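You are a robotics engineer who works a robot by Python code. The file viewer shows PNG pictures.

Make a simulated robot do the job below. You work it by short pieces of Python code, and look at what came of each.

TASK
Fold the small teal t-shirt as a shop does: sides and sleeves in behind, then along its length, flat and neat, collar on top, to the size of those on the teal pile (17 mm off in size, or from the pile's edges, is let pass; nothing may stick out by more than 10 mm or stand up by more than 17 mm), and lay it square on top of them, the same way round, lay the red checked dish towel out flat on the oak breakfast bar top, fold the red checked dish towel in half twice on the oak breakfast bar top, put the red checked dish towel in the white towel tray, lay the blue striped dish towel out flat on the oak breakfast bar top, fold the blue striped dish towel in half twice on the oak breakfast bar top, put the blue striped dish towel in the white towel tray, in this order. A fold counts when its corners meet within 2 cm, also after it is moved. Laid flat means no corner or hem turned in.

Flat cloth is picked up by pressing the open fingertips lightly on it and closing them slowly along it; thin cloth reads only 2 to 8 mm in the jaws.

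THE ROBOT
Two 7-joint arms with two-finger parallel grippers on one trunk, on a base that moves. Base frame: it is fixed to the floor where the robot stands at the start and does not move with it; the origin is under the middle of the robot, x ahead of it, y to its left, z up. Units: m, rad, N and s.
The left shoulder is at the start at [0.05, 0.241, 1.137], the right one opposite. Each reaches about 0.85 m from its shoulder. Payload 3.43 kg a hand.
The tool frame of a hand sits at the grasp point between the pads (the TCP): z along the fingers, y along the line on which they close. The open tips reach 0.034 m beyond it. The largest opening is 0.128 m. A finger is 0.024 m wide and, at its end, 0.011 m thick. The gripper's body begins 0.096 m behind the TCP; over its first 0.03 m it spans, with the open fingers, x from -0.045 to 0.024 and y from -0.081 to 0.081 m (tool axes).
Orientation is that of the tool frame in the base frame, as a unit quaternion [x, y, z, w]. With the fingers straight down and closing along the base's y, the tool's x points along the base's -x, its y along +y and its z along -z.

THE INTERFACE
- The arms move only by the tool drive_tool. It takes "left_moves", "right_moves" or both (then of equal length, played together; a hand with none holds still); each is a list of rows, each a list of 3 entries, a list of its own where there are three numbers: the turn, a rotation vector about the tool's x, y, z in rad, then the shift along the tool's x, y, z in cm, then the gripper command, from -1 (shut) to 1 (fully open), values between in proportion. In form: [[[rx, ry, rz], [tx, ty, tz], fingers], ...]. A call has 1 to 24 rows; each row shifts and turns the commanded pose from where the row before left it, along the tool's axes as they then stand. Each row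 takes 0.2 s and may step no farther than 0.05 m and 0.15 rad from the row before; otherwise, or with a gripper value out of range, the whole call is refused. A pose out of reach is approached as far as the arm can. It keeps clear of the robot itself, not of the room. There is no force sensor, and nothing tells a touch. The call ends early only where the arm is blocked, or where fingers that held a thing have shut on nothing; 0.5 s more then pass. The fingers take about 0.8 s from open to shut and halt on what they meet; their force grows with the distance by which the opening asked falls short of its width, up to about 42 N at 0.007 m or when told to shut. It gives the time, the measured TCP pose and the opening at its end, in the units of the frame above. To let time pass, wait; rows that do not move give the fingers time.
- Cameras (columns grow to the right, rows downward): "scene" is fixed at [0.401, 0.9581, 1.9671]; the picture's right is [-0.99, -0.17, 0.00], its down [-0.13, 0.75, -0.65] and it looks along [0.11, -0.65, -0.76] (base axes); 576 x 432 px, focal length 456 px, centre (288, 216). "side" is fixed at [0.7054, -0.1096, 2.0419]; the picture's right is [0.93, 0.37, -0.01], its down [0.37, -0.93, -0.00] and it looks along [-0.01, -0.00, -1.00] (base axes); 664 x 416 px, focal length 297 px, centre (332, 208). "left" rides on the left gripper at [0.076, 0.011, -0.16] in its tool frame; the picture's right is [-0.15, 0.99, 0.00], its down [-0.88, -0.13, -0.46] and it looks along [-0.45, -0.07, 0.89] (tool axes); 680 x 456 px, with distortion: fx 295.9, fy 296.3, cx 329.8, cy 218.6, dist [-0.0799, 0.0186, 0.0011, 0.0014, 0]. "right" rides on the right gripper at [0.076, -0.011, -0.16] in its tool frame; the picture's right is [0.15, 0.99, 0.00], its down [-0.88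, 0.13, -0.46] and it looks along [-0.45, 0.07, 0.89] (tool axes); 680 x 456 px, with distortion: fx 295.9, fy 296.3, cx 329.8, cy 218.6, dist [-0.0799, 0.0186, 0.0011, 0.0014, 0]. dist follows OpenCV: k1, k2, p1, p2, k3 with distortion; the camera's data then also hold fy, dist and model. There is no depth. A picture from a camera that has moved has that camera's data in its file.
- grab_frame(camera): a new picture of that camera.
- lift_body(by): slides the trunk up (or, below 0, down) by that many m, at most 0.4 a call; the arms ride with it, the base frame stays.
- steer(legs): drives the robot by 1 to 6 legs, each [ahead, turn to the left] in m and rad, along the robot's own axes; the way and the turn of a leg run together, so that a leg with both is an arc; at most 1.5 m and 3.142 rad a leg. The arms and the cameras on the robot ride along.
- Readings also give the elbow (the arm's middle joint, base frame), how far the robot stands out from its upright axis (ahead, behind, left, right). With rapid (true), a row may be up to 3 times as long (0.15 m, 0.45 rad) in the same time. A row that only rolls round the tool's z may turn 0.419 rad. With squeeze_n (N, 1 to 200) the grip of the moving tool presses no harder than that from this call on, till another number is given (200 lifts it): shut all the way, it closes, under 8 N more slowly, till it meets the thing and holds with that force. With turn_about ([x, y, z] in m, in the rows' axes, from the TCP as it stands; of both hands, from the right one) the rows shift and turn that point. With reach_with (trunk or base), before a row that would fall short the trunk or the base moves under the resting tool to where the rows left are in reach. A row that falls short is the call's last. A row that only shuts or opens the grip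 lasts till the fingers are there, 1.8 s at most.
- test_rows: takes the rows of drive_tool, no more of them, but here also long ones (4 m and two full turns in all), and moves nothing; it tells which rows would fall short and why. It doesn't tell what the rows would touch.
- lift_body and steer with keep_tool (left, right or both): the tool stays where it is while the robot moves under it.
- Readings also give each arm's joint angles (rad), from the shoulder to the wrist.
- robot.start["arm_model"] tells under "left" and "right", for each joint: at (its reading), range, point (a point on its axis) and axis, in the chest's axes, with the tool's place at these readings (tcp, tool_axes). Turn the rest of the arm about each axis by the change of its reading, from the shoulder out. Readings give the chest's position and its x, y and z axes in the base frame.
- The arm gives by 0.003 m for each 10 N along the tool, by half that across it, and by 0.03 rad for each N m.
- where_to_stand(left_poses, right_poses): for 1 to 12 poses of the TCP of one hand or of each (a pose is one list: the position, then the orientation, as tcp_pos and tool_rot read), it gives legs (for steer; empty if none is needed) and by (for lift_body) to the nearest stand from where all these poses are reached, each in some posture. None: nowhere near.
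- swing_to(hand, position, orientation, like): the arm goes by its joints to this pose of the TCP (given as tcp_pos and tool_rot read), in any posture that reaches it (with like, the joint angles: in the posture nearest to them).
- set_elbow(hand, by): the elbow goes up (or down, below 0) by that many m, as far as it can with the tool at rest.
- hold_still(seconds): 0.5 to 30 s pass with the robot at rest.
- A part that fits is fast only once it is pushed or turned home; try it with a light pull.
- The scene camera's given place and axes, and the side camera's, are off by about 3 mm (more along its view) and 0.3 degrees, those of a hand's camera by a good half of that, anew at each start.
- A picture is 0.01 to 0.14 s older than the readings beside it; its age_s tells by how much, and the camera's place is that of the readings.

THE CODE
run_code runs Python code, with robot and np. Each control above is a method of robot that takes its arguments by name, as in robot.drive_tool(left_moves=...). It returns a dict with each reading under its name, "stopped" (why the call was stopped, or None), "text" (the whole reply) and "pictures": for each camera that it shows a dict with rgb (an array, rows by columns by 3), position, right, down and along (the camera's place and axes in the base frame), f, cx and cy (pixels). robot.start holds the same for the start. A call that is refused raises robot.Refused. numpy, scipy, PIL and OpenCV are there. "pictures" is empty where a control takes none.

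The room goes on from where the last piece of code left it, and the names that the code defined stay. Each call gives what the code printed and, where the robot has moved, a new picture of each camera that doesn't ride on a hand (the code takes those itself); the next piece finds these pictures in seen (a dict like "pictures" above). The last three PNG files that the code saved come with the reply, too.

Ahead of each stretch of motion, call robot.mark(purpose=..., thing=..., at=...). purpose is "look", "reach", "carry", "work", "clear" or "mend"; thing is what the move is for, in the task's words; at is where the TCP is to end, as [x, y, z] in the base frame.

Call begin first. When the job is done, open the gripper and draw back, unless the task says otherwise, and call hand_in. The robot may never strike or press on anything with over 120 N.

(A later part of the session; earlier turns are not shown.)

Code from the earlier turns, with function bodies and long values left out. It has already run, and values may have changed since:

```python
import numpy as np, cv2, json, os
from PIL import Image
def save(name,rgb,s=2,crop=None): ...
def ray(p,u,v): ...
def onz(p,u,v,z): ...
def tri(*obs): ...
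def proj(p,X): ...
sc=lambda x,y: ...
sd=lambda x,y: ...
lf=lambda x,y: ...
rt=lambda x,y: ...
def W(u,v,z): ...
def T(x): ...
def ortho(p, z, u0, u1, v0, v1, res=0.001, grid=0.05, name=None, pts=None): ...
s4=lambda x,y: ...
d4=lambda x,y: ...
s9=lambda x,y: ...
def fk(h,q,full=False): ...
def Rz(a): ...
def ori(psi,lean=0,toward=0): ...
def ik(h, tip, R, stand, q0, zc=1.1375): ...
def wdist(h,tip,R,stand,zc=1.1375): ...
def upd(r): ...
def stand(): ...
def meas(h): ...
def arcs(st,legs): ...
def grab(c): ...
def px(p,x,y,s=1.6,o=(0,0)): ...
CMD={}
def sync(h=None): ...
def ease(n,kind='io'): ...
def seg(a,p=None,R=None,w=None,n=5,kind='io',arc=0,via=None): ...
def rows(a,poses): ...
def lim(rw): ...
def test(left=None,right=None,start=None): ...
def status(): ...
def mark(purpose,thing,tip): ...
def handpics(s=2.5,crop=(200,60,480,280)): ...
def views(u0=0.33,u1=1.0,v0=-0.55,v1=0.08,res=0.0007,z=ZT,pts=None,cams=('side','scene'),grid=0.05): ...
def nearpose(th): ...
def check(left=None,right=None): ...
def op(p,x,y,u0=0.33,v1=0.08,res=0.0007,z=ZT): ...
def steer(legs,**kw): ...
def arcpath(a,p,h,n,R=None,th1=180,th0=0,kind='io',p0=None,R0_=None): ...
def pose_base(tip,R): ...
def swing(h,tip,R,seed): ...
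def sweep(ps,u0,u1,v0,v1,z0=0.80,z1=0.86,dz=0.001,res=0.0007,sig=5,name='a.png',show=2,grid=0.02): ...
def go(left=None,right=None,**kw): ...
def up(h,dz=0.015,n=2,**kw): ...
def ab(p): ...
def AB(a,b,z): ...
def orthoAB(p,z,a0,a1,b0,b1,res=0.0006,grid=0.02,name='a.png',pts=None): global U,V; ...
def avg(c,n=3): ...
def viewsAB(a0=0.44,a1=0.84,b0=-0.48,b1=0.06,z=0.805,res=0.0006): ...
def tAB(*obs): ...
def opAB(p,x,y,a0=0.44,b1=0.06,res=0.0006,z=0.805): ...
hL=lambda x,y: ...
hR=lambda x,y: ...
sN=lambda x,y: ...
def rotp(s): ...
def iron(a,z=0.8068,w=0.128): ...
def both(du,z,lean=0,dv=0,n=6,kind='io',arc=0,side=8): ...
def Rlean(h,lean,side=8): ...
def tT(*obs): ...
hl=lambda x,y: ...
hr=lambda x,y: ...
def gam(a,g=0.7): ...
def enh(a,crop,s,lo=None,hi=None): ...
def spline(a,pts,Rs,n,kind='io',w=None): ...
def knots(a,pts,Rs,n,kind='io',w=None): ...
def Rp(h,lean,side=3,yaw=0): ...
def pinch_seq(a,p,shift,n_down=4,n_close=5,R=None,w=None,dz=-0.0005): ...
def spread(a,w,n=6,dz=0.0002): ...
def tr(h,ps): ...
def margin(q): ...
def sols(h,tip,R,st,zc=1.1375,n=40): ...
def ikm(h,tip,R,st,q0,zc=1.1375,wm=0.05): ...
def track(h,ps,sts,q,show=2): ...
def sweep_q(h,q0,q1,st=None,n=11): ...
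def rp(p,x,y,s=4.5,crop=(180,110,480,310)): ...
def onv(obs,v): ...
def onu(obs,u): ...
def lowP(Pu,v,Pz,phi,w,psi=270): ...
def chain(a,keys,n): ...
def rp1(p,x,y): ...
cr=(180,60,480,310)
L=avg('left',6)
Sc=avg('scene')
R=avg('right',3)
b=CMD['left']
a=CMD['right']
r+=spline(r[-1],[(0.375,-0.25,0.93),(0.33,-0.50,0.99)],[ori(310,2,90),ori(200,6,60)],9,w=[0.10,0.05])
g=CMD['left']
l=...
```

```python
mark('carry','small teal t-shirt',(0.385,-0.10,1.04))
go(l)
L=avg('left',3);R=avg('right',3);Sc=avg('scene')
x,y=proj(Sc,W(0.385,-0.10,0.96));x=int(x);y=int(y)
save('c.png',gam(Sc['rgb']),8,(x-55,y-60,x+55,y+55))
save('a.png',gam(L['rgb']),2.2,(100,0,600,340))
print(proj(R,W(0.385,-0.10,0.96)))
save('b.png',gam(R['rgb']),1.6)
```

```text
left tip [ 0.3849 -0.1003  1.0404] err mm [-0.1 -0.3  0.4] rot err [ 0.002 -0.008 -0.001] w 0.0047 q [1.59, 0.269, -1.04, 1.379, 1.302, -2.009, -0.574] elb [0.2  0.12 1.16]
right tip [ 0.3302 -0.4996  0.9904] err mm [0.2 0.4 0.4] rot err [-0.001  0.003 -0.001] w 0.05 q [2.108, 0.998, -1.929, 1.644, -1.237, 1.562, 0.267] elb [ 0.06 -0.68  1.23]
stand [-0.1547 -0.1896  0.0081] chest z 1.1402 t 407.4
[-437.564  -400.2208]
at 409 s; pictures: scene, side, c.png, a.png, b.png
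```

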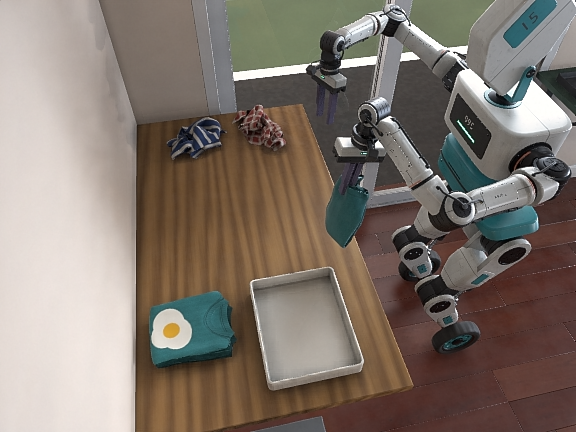

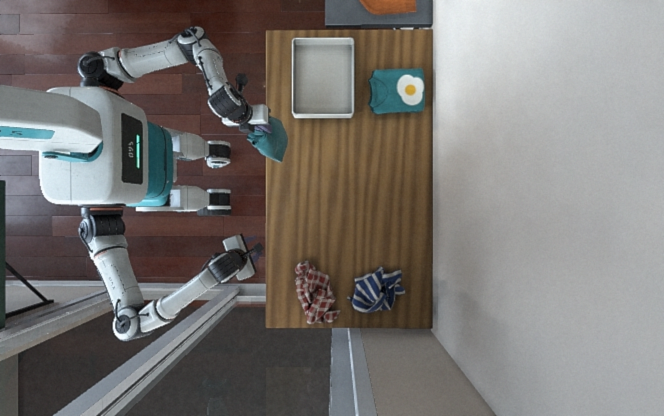

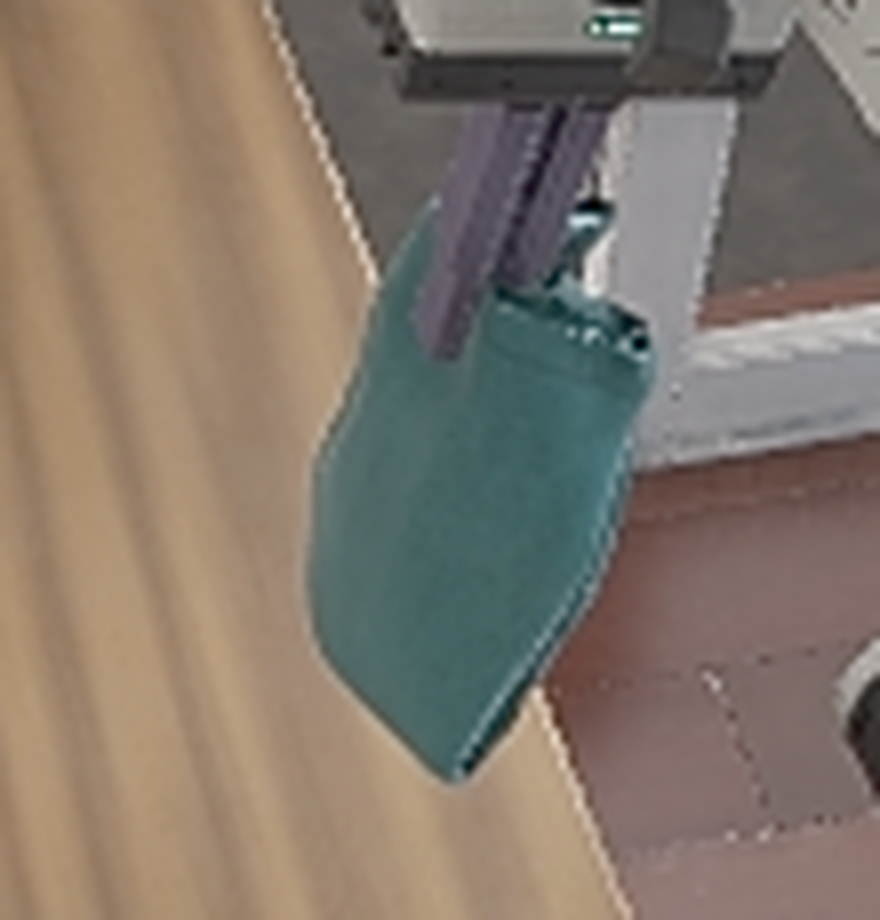

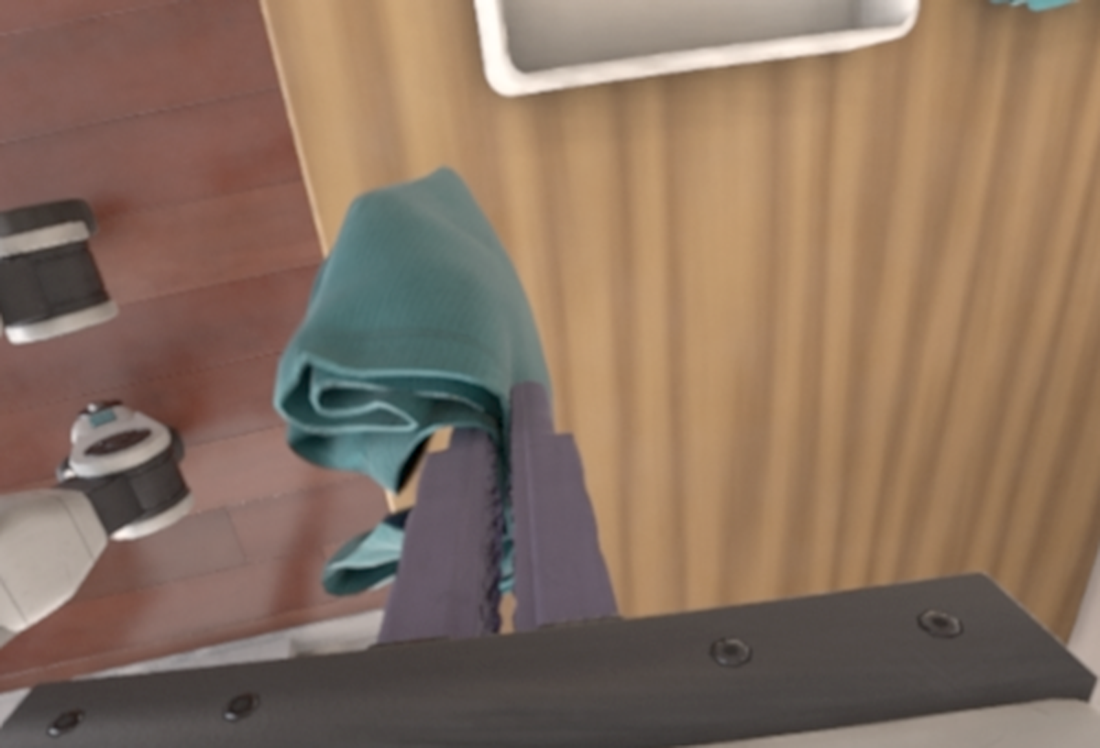

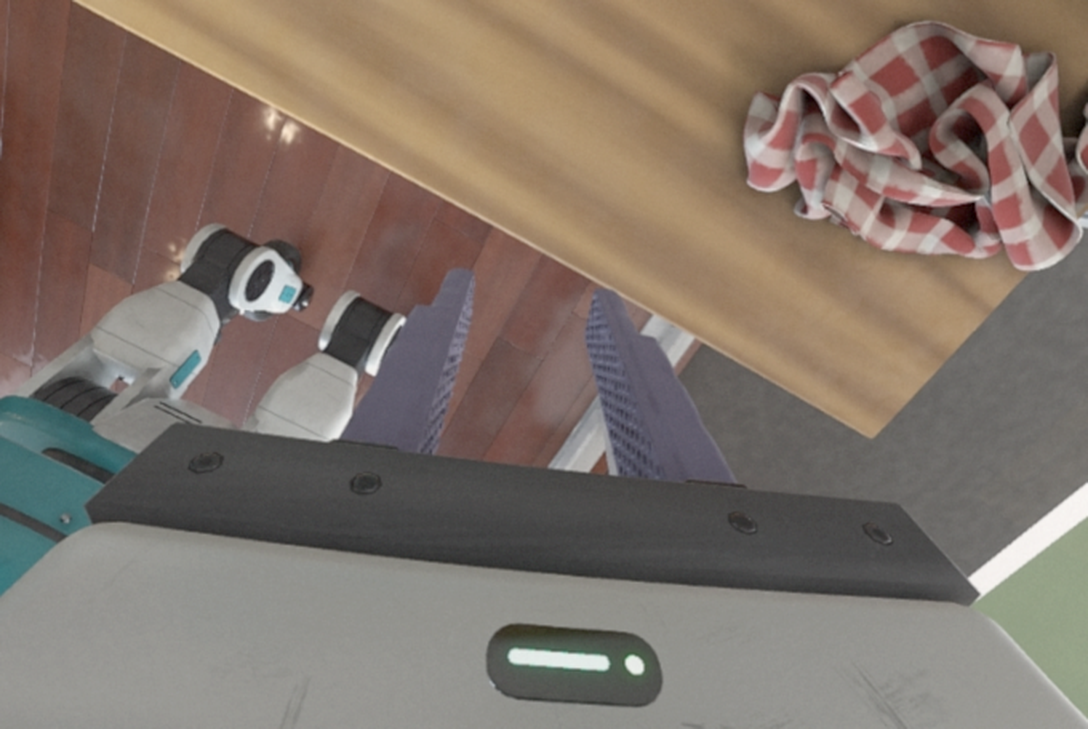

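```python
mark('carry','small teal t-shirt',(0.80,0.11,1.045))
b=CMD['left']
l=[]
for s in np.clip(ease(14,'io'),0,1):
    l.append((b[0]+(np.array([0.46,0.111,1.05])-b[0])*s,ori(270+180*s,10+8*s,0),0.0))
print(check(l))
go(l)
steer([[0.305,0]]);status()
L=avg('left',3);Sc=avg('scene');Sd=avg('side')
x,y=proj(Sc,W(*CMD['left'][0]-[0,0,0.08]));x=int(x);y=int(y)
save('c.png',gam(Sc['rgb']),7,(x-80,y-70,x+60,y+70))
save('a.png',gam(L['rgb']),1.8)
```

```text
every row is in reach
left tip [0.4599 0.1101 1.0509] err mm [-0.1 -0.9  0.9] rot err [-0.004 -0.009 -0.003] w 0.0046 q [1.702, 0.71, -1.216, 1.283, 1.372, -1.742, 2.089] elb [0.14 0.24 1.18]
right tip [ 0.3303 -0.4996  0.99  ] err mm [ 0.3  0.4 -0. ] rot err [-0.002  0.003  0.001] w 0.05 q [2.112, 0.998, -1.927, 1.642, -1.236, 1.567, 0.267] elb [ 0.06 -0.68  1.23]
stand [-0.1547 -0.1896  0.0081] chest z 1.1379 t 414.8
left tip [0.7637 0.1132 1.0507] err mm [0. 0. 0.] rot err [0. 0. 0.] w 0.0046 q [1.705, 0.707, -1.22, 1.279, 1.368, -1.747, 2.093] elb [0.44 0.24 1.18]
right tip [ 0.6344 -0.4969  0.9897] err mm [0. 0. 0.] rot err [0. 0. 0.] w 0.05 q [2.112, 0.998, -1.927, 1.642, -1.236, 1.567, 0.267] elb [ 0.37 -0.68  1.23]
stand [ 0.1518 -0.1872  0.0091] chest z 1.1379 t 417.5
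at 421 s; pictures: scene, side, c.png, a.png
```

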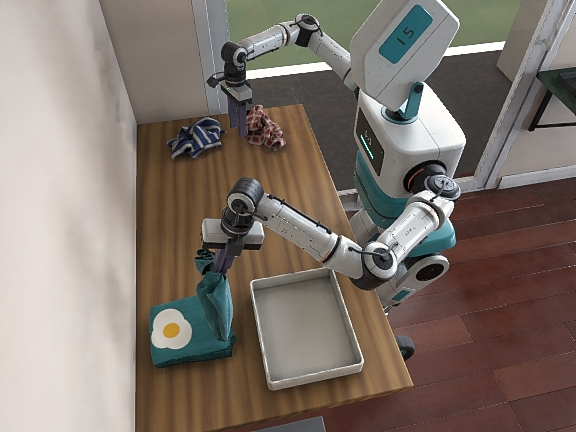

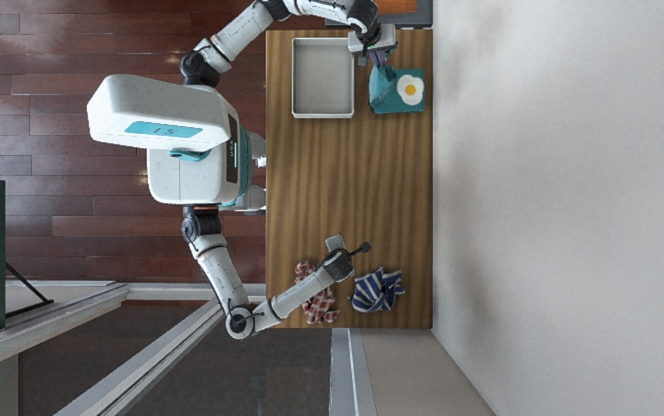

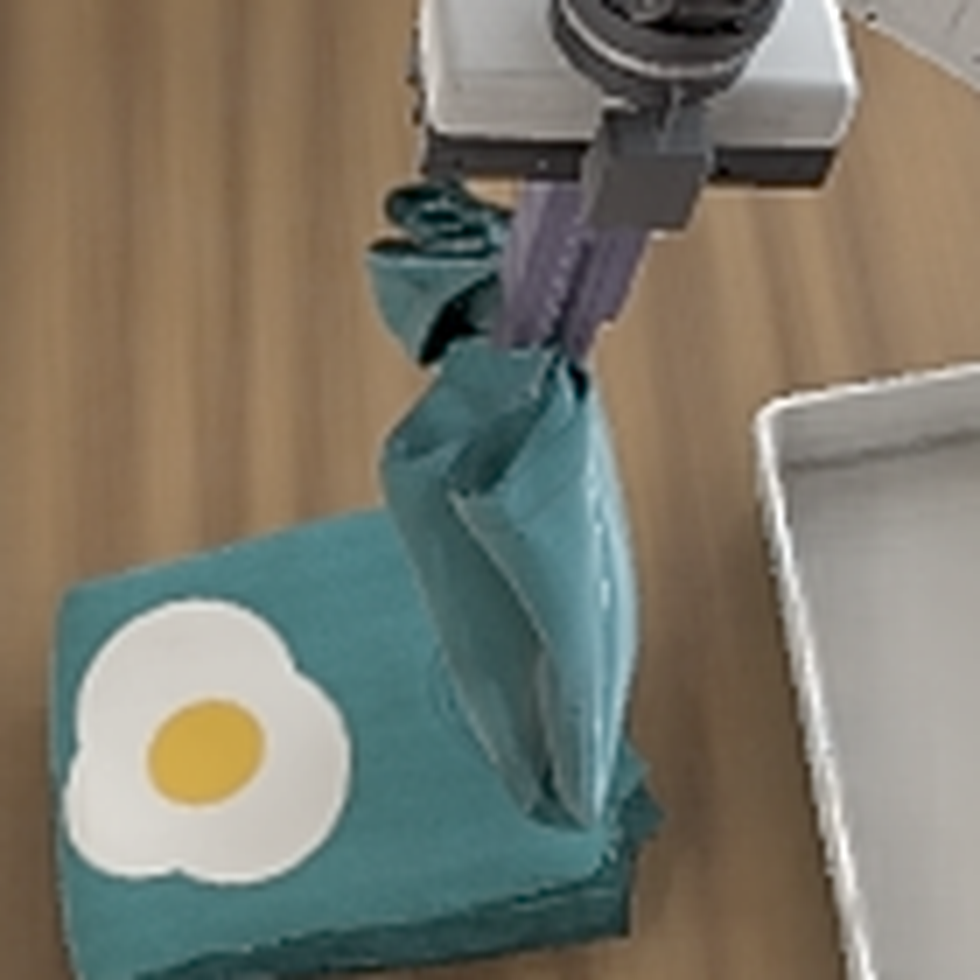

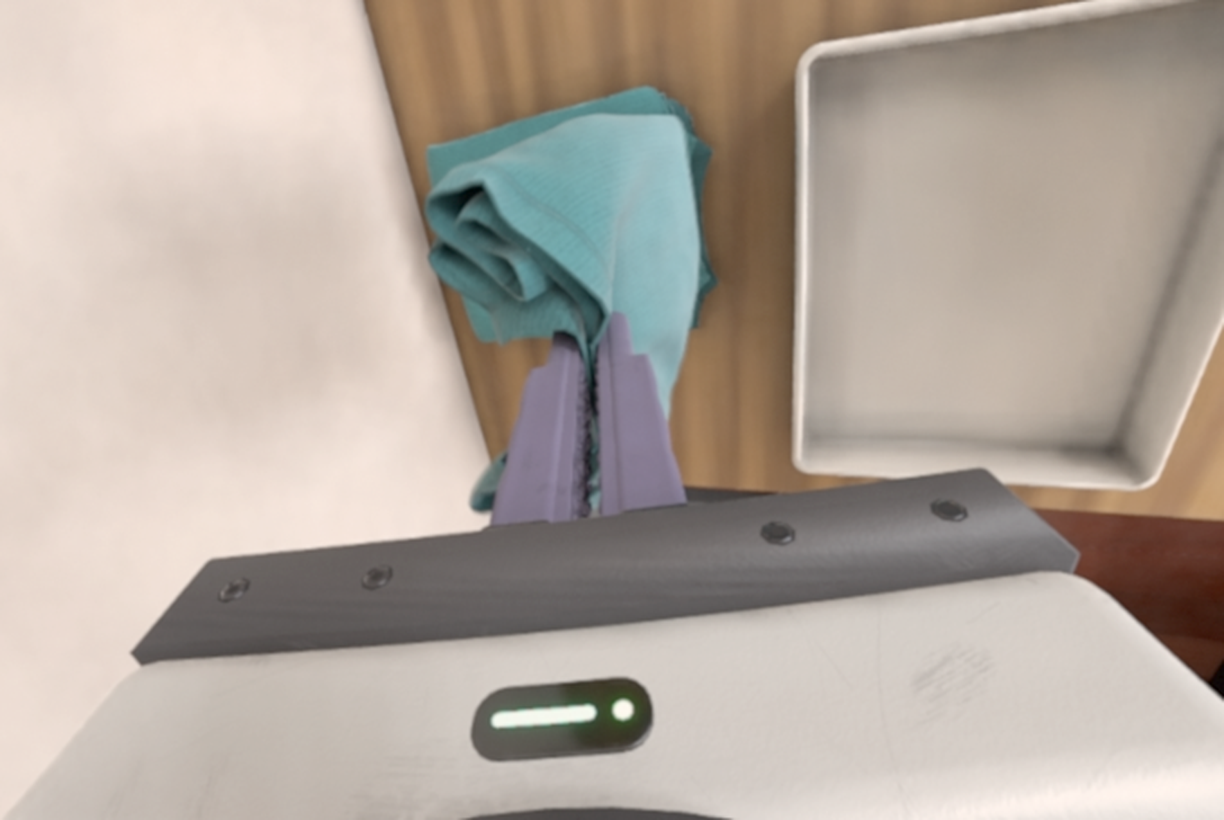

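```python
mark('carry','small teal t-shirt',(0.958,0.111,1.02))
b=CMD['left']
l=seg(b,(0.958,0.111,1.018),ori(90,42,0),n=10)
go(l)
L=avg('left',3);Sc=avg('scene');Sd=avg('side')
x,y=proj(Sc,W(*CMD['left'][0]-[0.03,0,0.08]));x=int(x);y=int(y);oS=(x-70,y-70)
save('c.png',gam(Sc['rgb']),7,(x-70,y-70,x+70,y+70))
save('a.png',gam(L['rgb']),1.8)
save('b.png',gam(Sd['rgb']),9,(350,30,450,130))
```

```text
left tip [0.957  0.1111 1.0194] err mm [-1.   0.1  1.4] rot err [-0.002  0.001 -0.001] w 0.0046 q [1.597, 0.414, -1.227, 0.698, 1.127, -1.107, 1.836] elb [0.49 0.16 1.15]
right tip [ 0.6346 -0.4969  0.99  ] err mm [ 0.2 -0.1  0.3] rot err [0. 0. 0.] w 0.05 q [2.11, 0.998, -1.927, 1.642, -1.236, 1.566, 0.267] elb [ 0.37 -0.68  1.23]
stand [ 0.1523 -0.1871  0.0091] chest z 1.1386 t 423.6
at 425 s; pictures: scene, side, c.png, a.png, b.png
```

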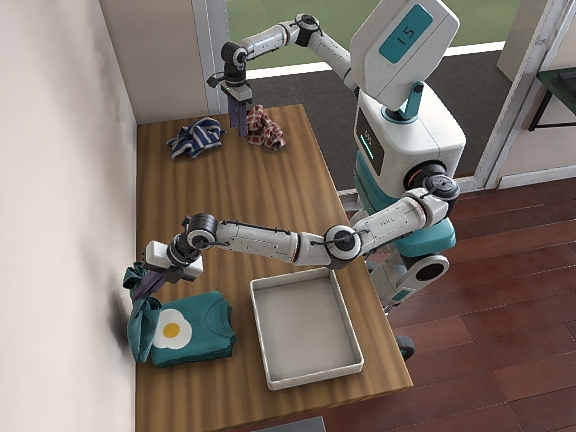

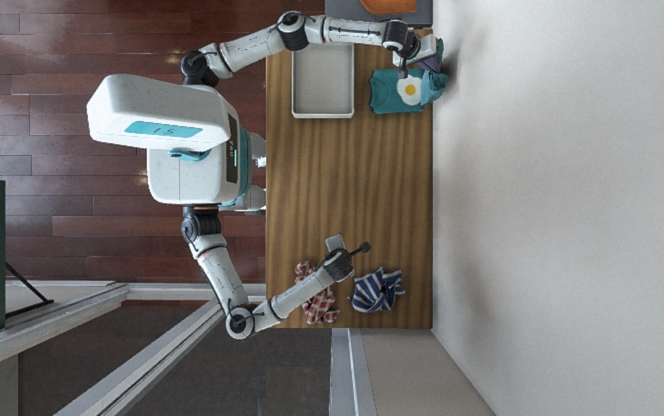

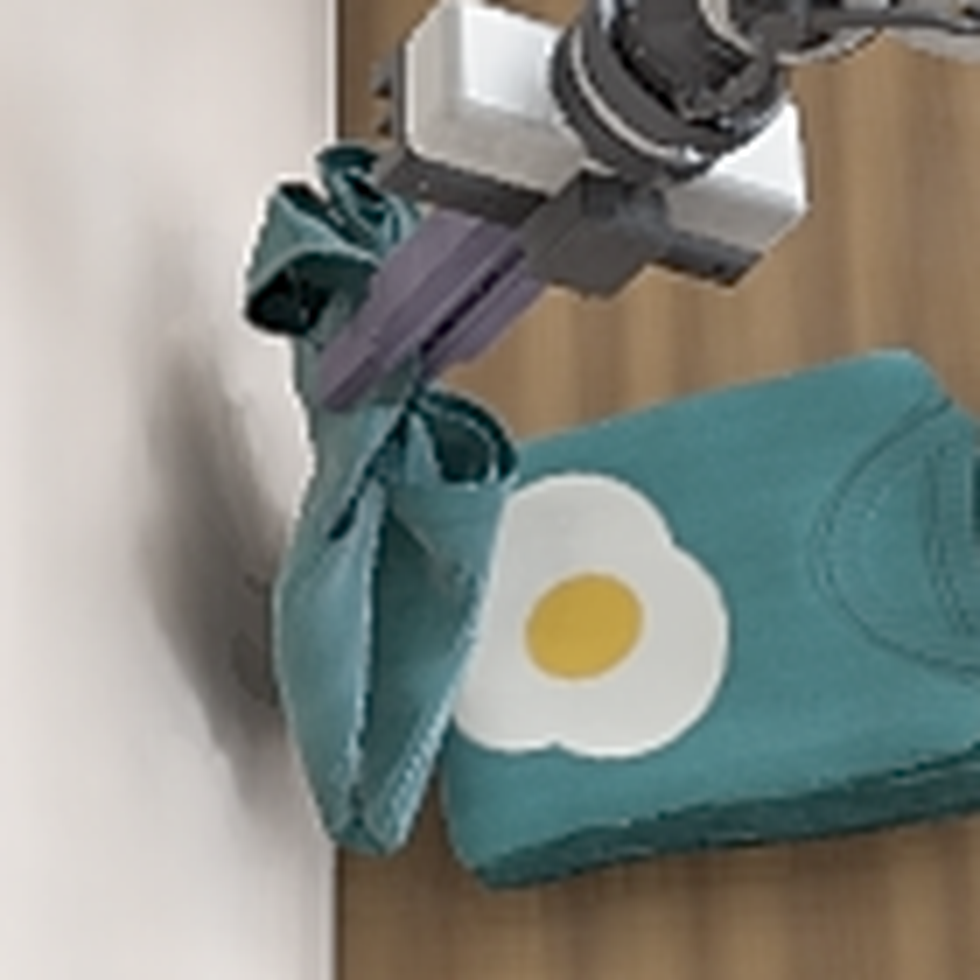

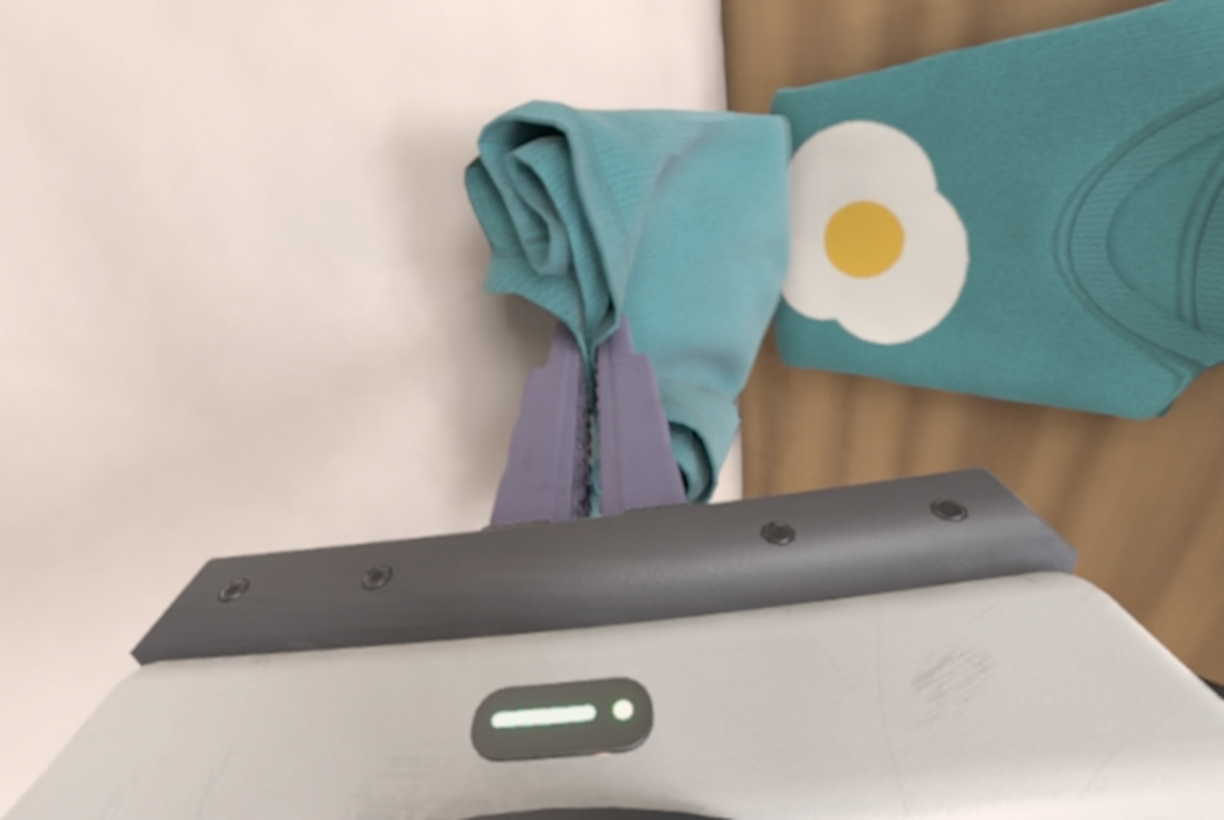

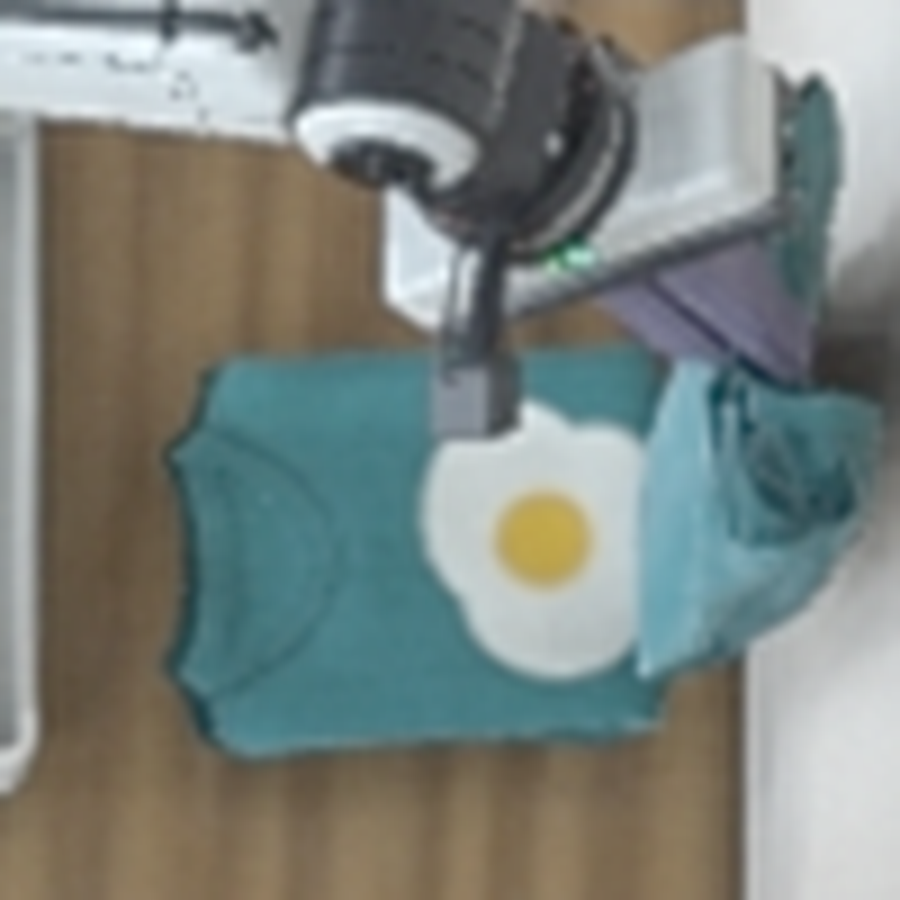

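```python
oD=(350,30)
print('-v end',tT(px(Sd,645,672,9,oD),px(L,785,118,1.8)))
for v in (0.18,0.19,0.2,0.21): print('+v end',onv(px(Sc,372,852,7,oS),v))
print('-v top corner',tT(px(Sd,740,535,9,oD),px(L,535,103,1.8),px(Sc,335,148,7,oS)))
print('+v hem corner',tT(px(L,705,500,1.8),px(Sc,505,485,7,oS)))
for nm,xy in (('pile far -v',(778,92)),('pile far +v',(785,362)),('pile sh +v',(1152,418)),('yolk',(864,238))):
    print(nm,T(onz(*px(L,*xy,1.8),0.835)).round(4))
print('yolk',tT(px(Sd,543,540,9,oD),px(L,864,238,1.8),px(Sc,584,626,7,oS)))
```

```text
-v end (array([0.9485, 0.0448, 0.8675]), [0.0018, 0.0018])
+v end [1.0004 0.18   0.8223]
+v end [0.9956 0.19   0.8428]
+v end [0.9907 0.2    0.8633]
+v end [0.9859 0.21   0.8838]
-v top corner (array([0.9447, 0.0298, 1.0459]), [0.0112, 0.0054, 0.014])
+v hem corner (array([0.907 , 0.1617, 1.0271]), [0.0015, 0.0015])
pile far -v [0.965  0.0309 0.835 ]
pile far +v [0.9607 0.1985 0.835 ]
pile sh +v [0.7727 0.1924 0.835 ]
yolk [0.9142 0.1121 0.835 ]
yolk (array([0.9142, 0.1134, 0.8385]), [0.0023, 0.0022, 0.0023])
at 425 s; pictures: none, as the robot has not moved
```

```python
def oy(lean,yaw,psi=90): return Rz(np.radians(yaw))@ori(psi,lean,0)
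b=CMD['left']
go(seg(b,(0.958,0.098,0.994),oy(42,12),n=6))
def look3():
    global L,Sc,Sd,oS,oD
    L=avg('left',3);Sc=avg('scene');Sd=avg('side');oS=(110,240);oD=(350,30)
    save('c.png',gam(Sc['rgb']),7,(110,240,260,385))
    save('a.png',gam(L['rgb']),1.8)
    save('b.png',gam(Sd['rgb']),9,(350,30,450,130))
look3()
```

```text
left tip [0.957  0.0981 0.9953] err mm [-1.   0.1  1.3] rot err [-0.002 -0.001 -0.002] w 0.0046 q [1.573, 0.347, -1.293, 0.726, 0.962, -1.134, 2.182] elb [0.5  0.14 1.14]
right tip [ 0.6346 -0.4969  0.9899] err mm [ 0.2 -0.1  0.2] rot err [0. 0. 0.] w 0.05 q [2.11, 0.998, -1.927, 1.642, -1.236, 1.566, 0.267] elb [ 0.37 -0.68  1.23]
stand [ 0.1523 -0.1871  0.0091] chest z 1.1386 t 426.8
at 428 s; pictures: scene, side, c.png, a.png, b.png
```

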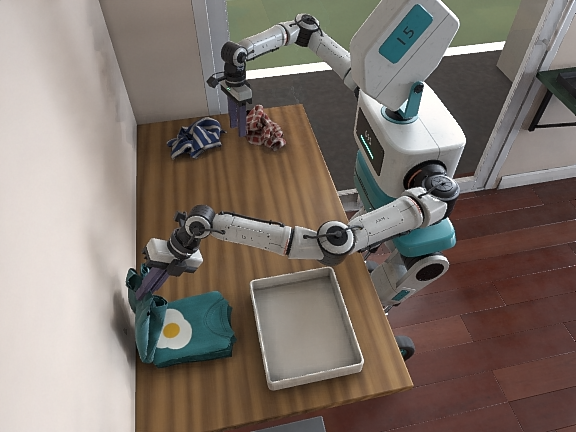

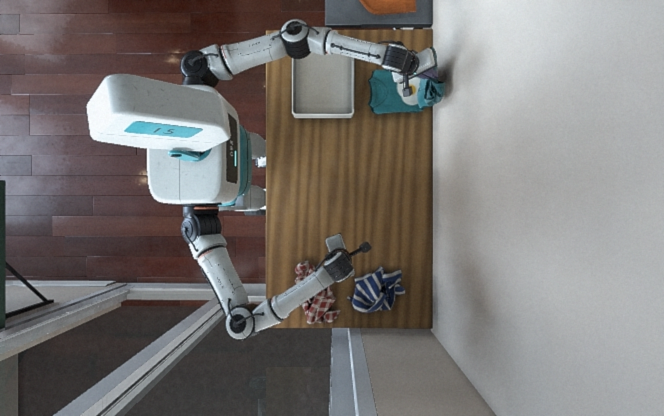

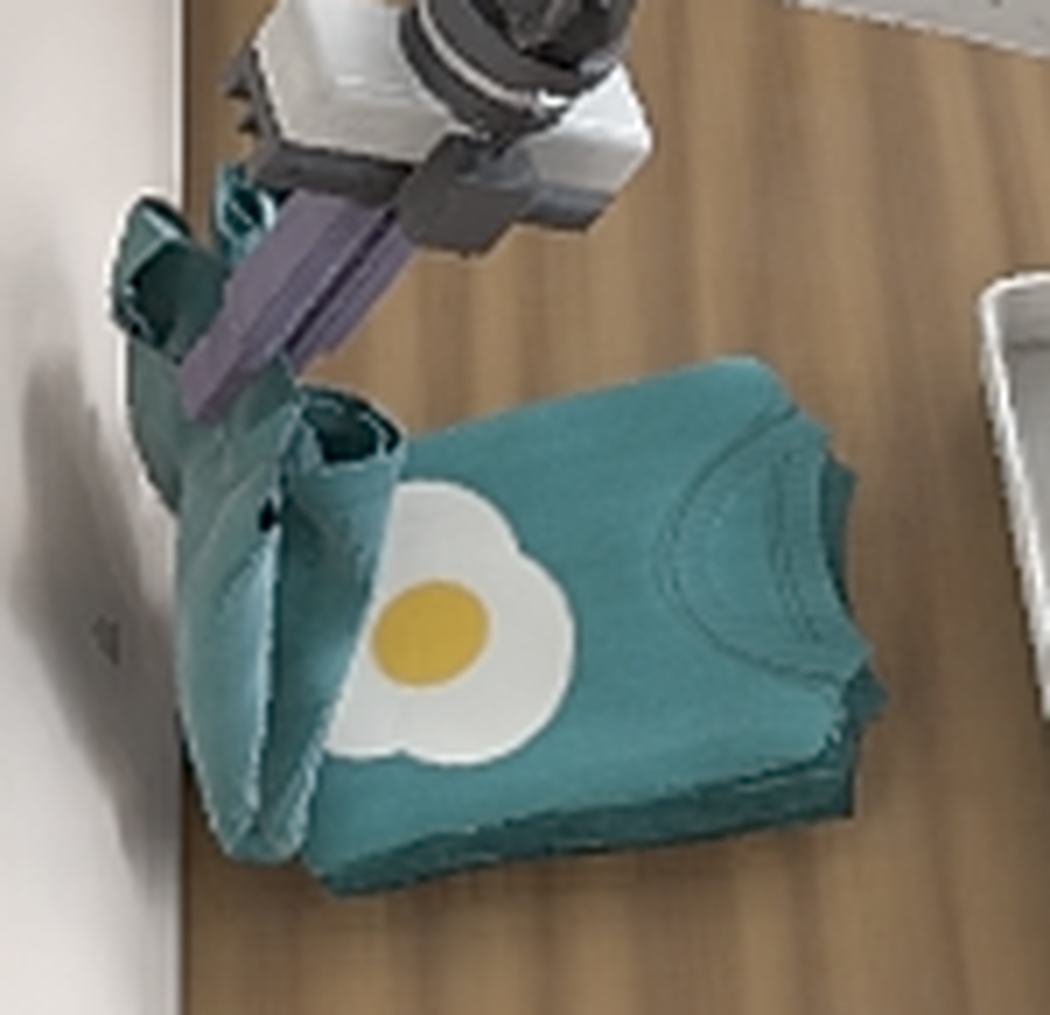

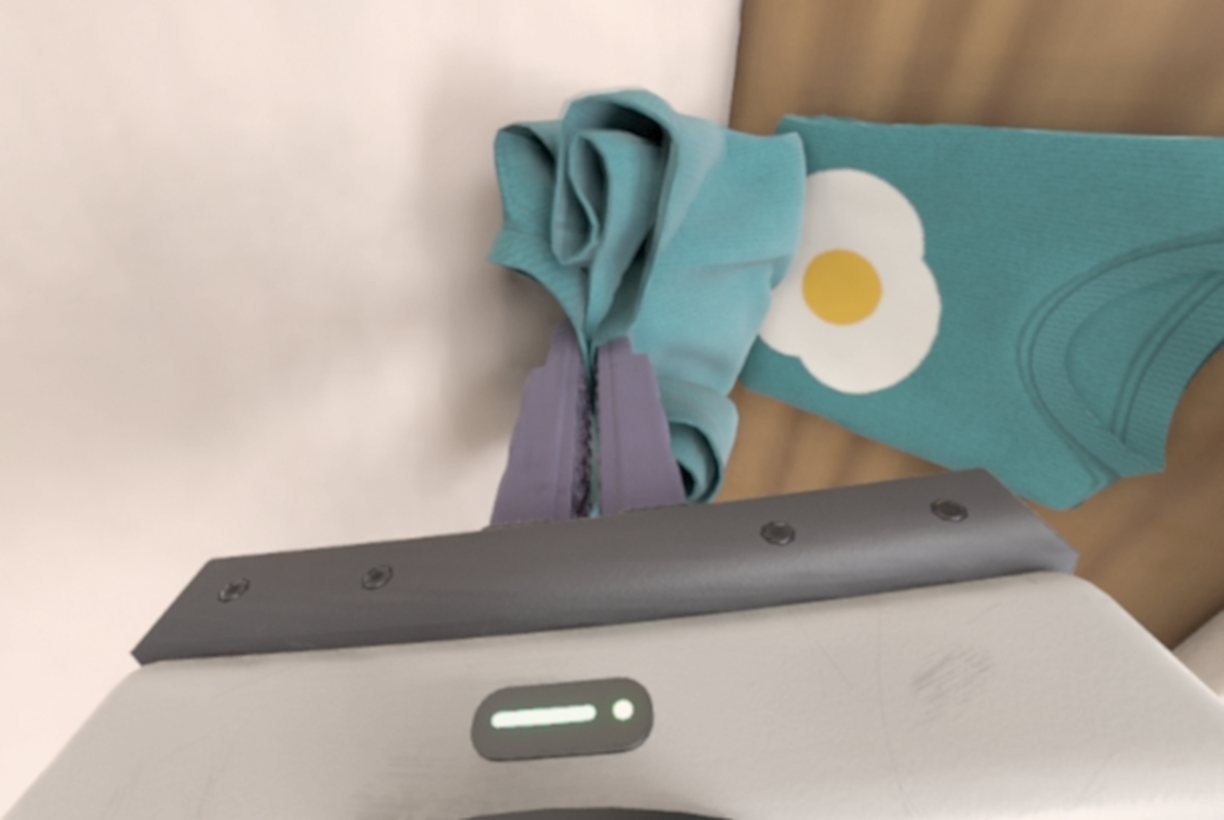

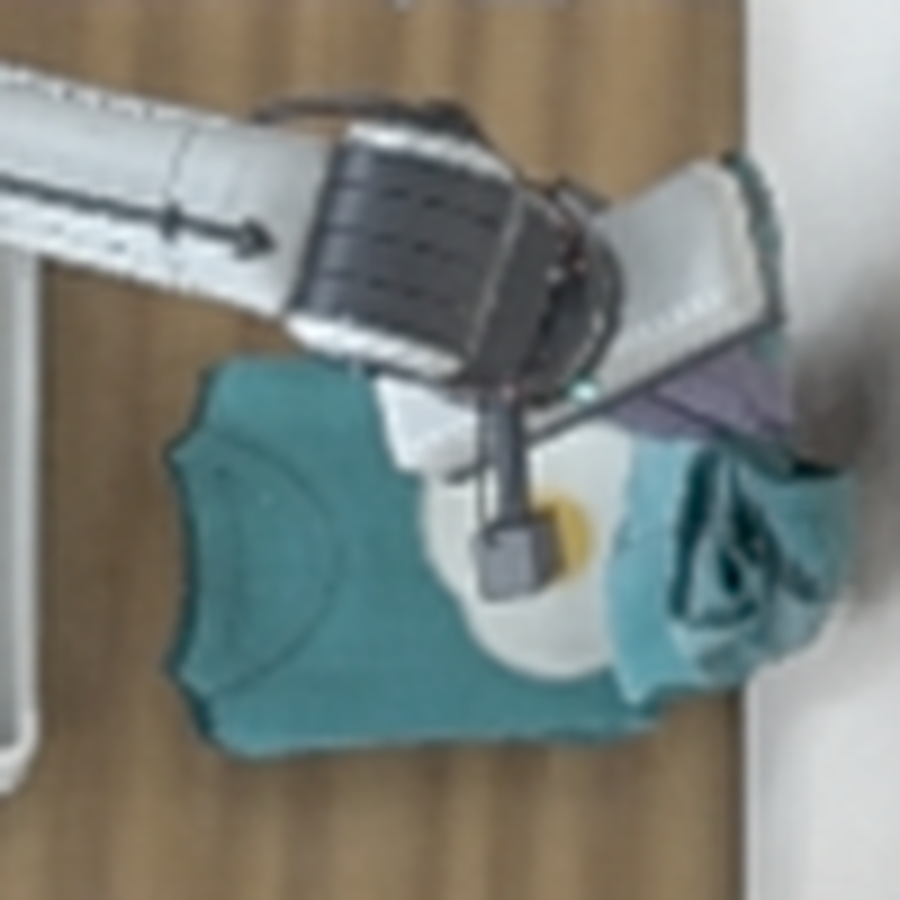

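```python
print('-v end',tT(px(Sd,634,700,9,oD),px(L,795,135,1.8)))
for v in (0.18,0.19,0.2,0.21): print('+v end',onv(px(Sc,268,858,7,oS),v))
print('pile +v corner',onv(px(Sc,305,860,7,oS),0.2), onv(px(Sc,330,893,7,oS),0.2))
```

```text
-v end (array([0.9463, 0.0344, 0.8649]), [0.0002, 0.0002])
+v end [0.9839 0.18   0.8151]
+v end [0.9793 0.19   0.8357]
+v end [0.9748 0.2    0.8563]
+v end [0.9702 0.21   0.8769]
pile +v corner [0.9633 0.2    0.8489] [0.961  0.2    0.8181]
at 428 s; pictures: none, as the robot has not moved
```

```python
L=avg('left',8)
save('a.png',L['rgb'],5,(255,35,480,290))
Sc=avg('scene',8)
save('c.png',gam(Sc['rgb'],0.6),12,(118,295,190,375))
```

```text
at 428 s; pictures: a.png, c.png
```

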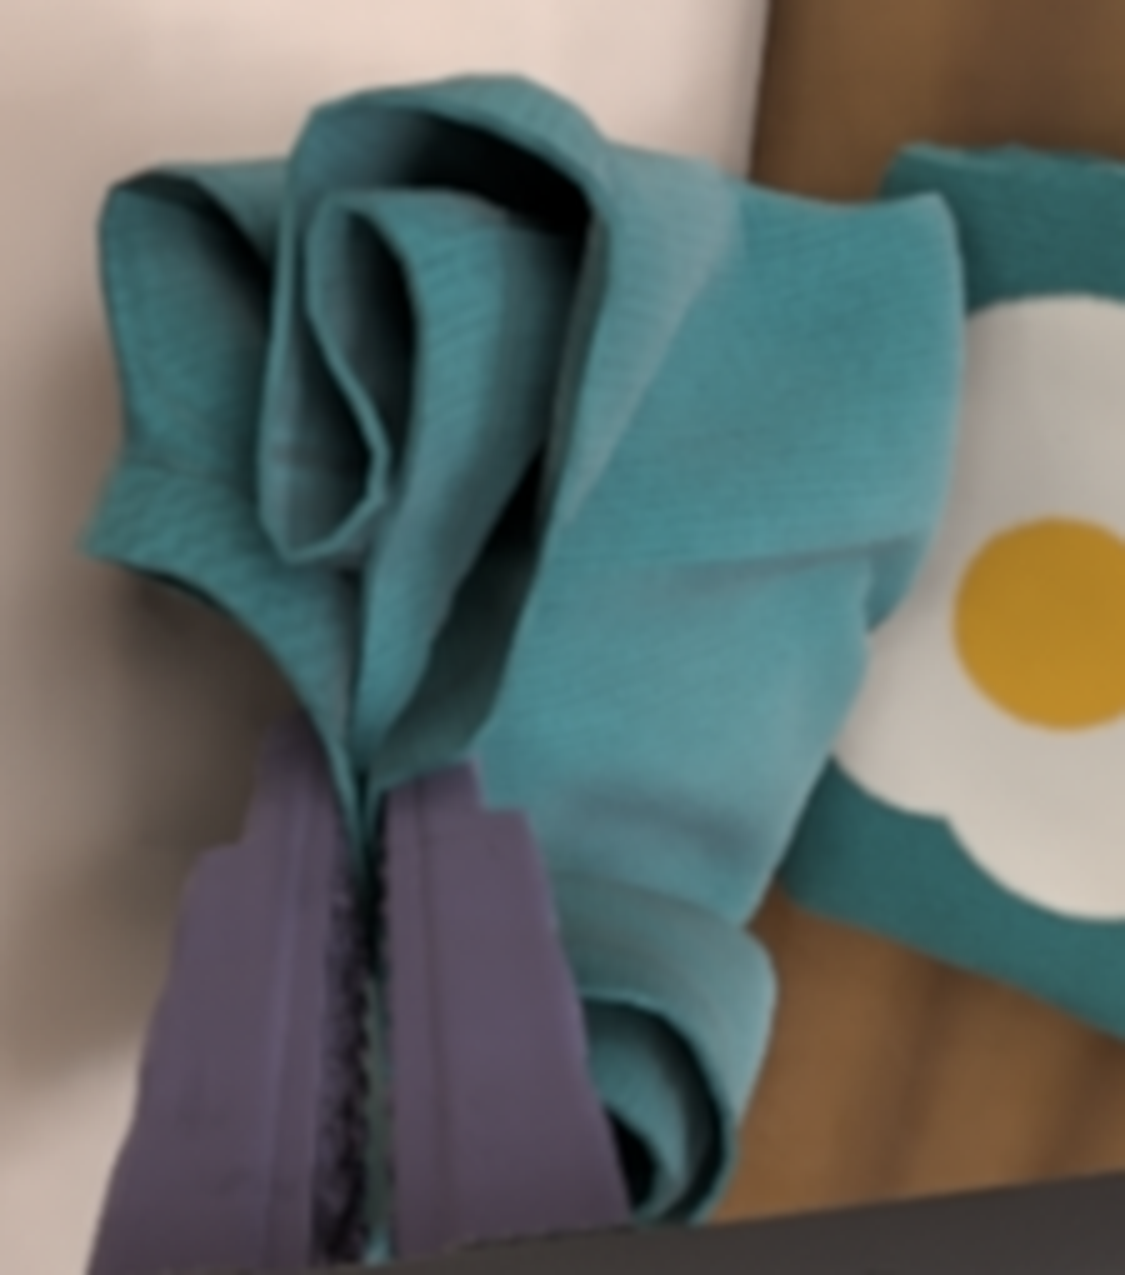

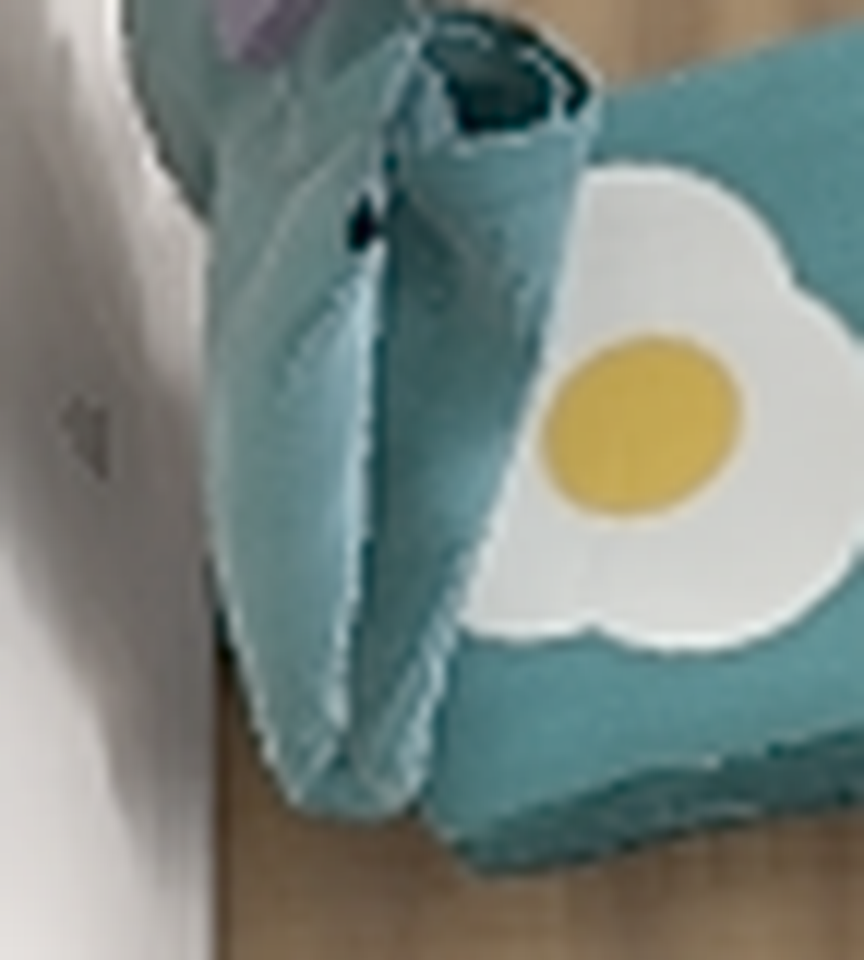

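```python
mark('carry','small teal t-shirt',(0.815,0.112,0.853))
b=CMD['left']
c=np.array([0.964,0.846])
l=[]
for s in np.clip(ease(10,'io'),0,1):
    th=np.radians(87.7+(36-87.7)*s);rad=0.148+0.004*s
    l.append((np.array([c[0]-rad*np.cos(th),0.098+0.014*s,c[1]+rad*np.sin(th)]),oy(42+3*s,12-9*s),0.0))
go(l)
look3()
```

```text
left tip [0.8401 0.1123 0.9356] err mm [-0.9  0.3  0.3] rot err [-0.004  0.001 -0.002] w 0.0046 q [1.368, 0.869, -1.319, 1.599, 0.88, -1.108, 2.429] elb [0.41 0.28 1.1 ]
right tip [ 0.6346 -0.4969  0.9899] err mm [ 0.2 -0.1  0.2] rot err [0. 0. 0.] w 0.05 q [2.112, 0.998, -1.925, 1.641, -1.236, 1.567, 0.267] elb [ 0.37 -0.68  1.23]
stand [ 0.1523 -0.1871  0.0091] chest z 1.1378 t 430.0
at 431 s; pictures: scene, side, c.png, a.png, b.png
```

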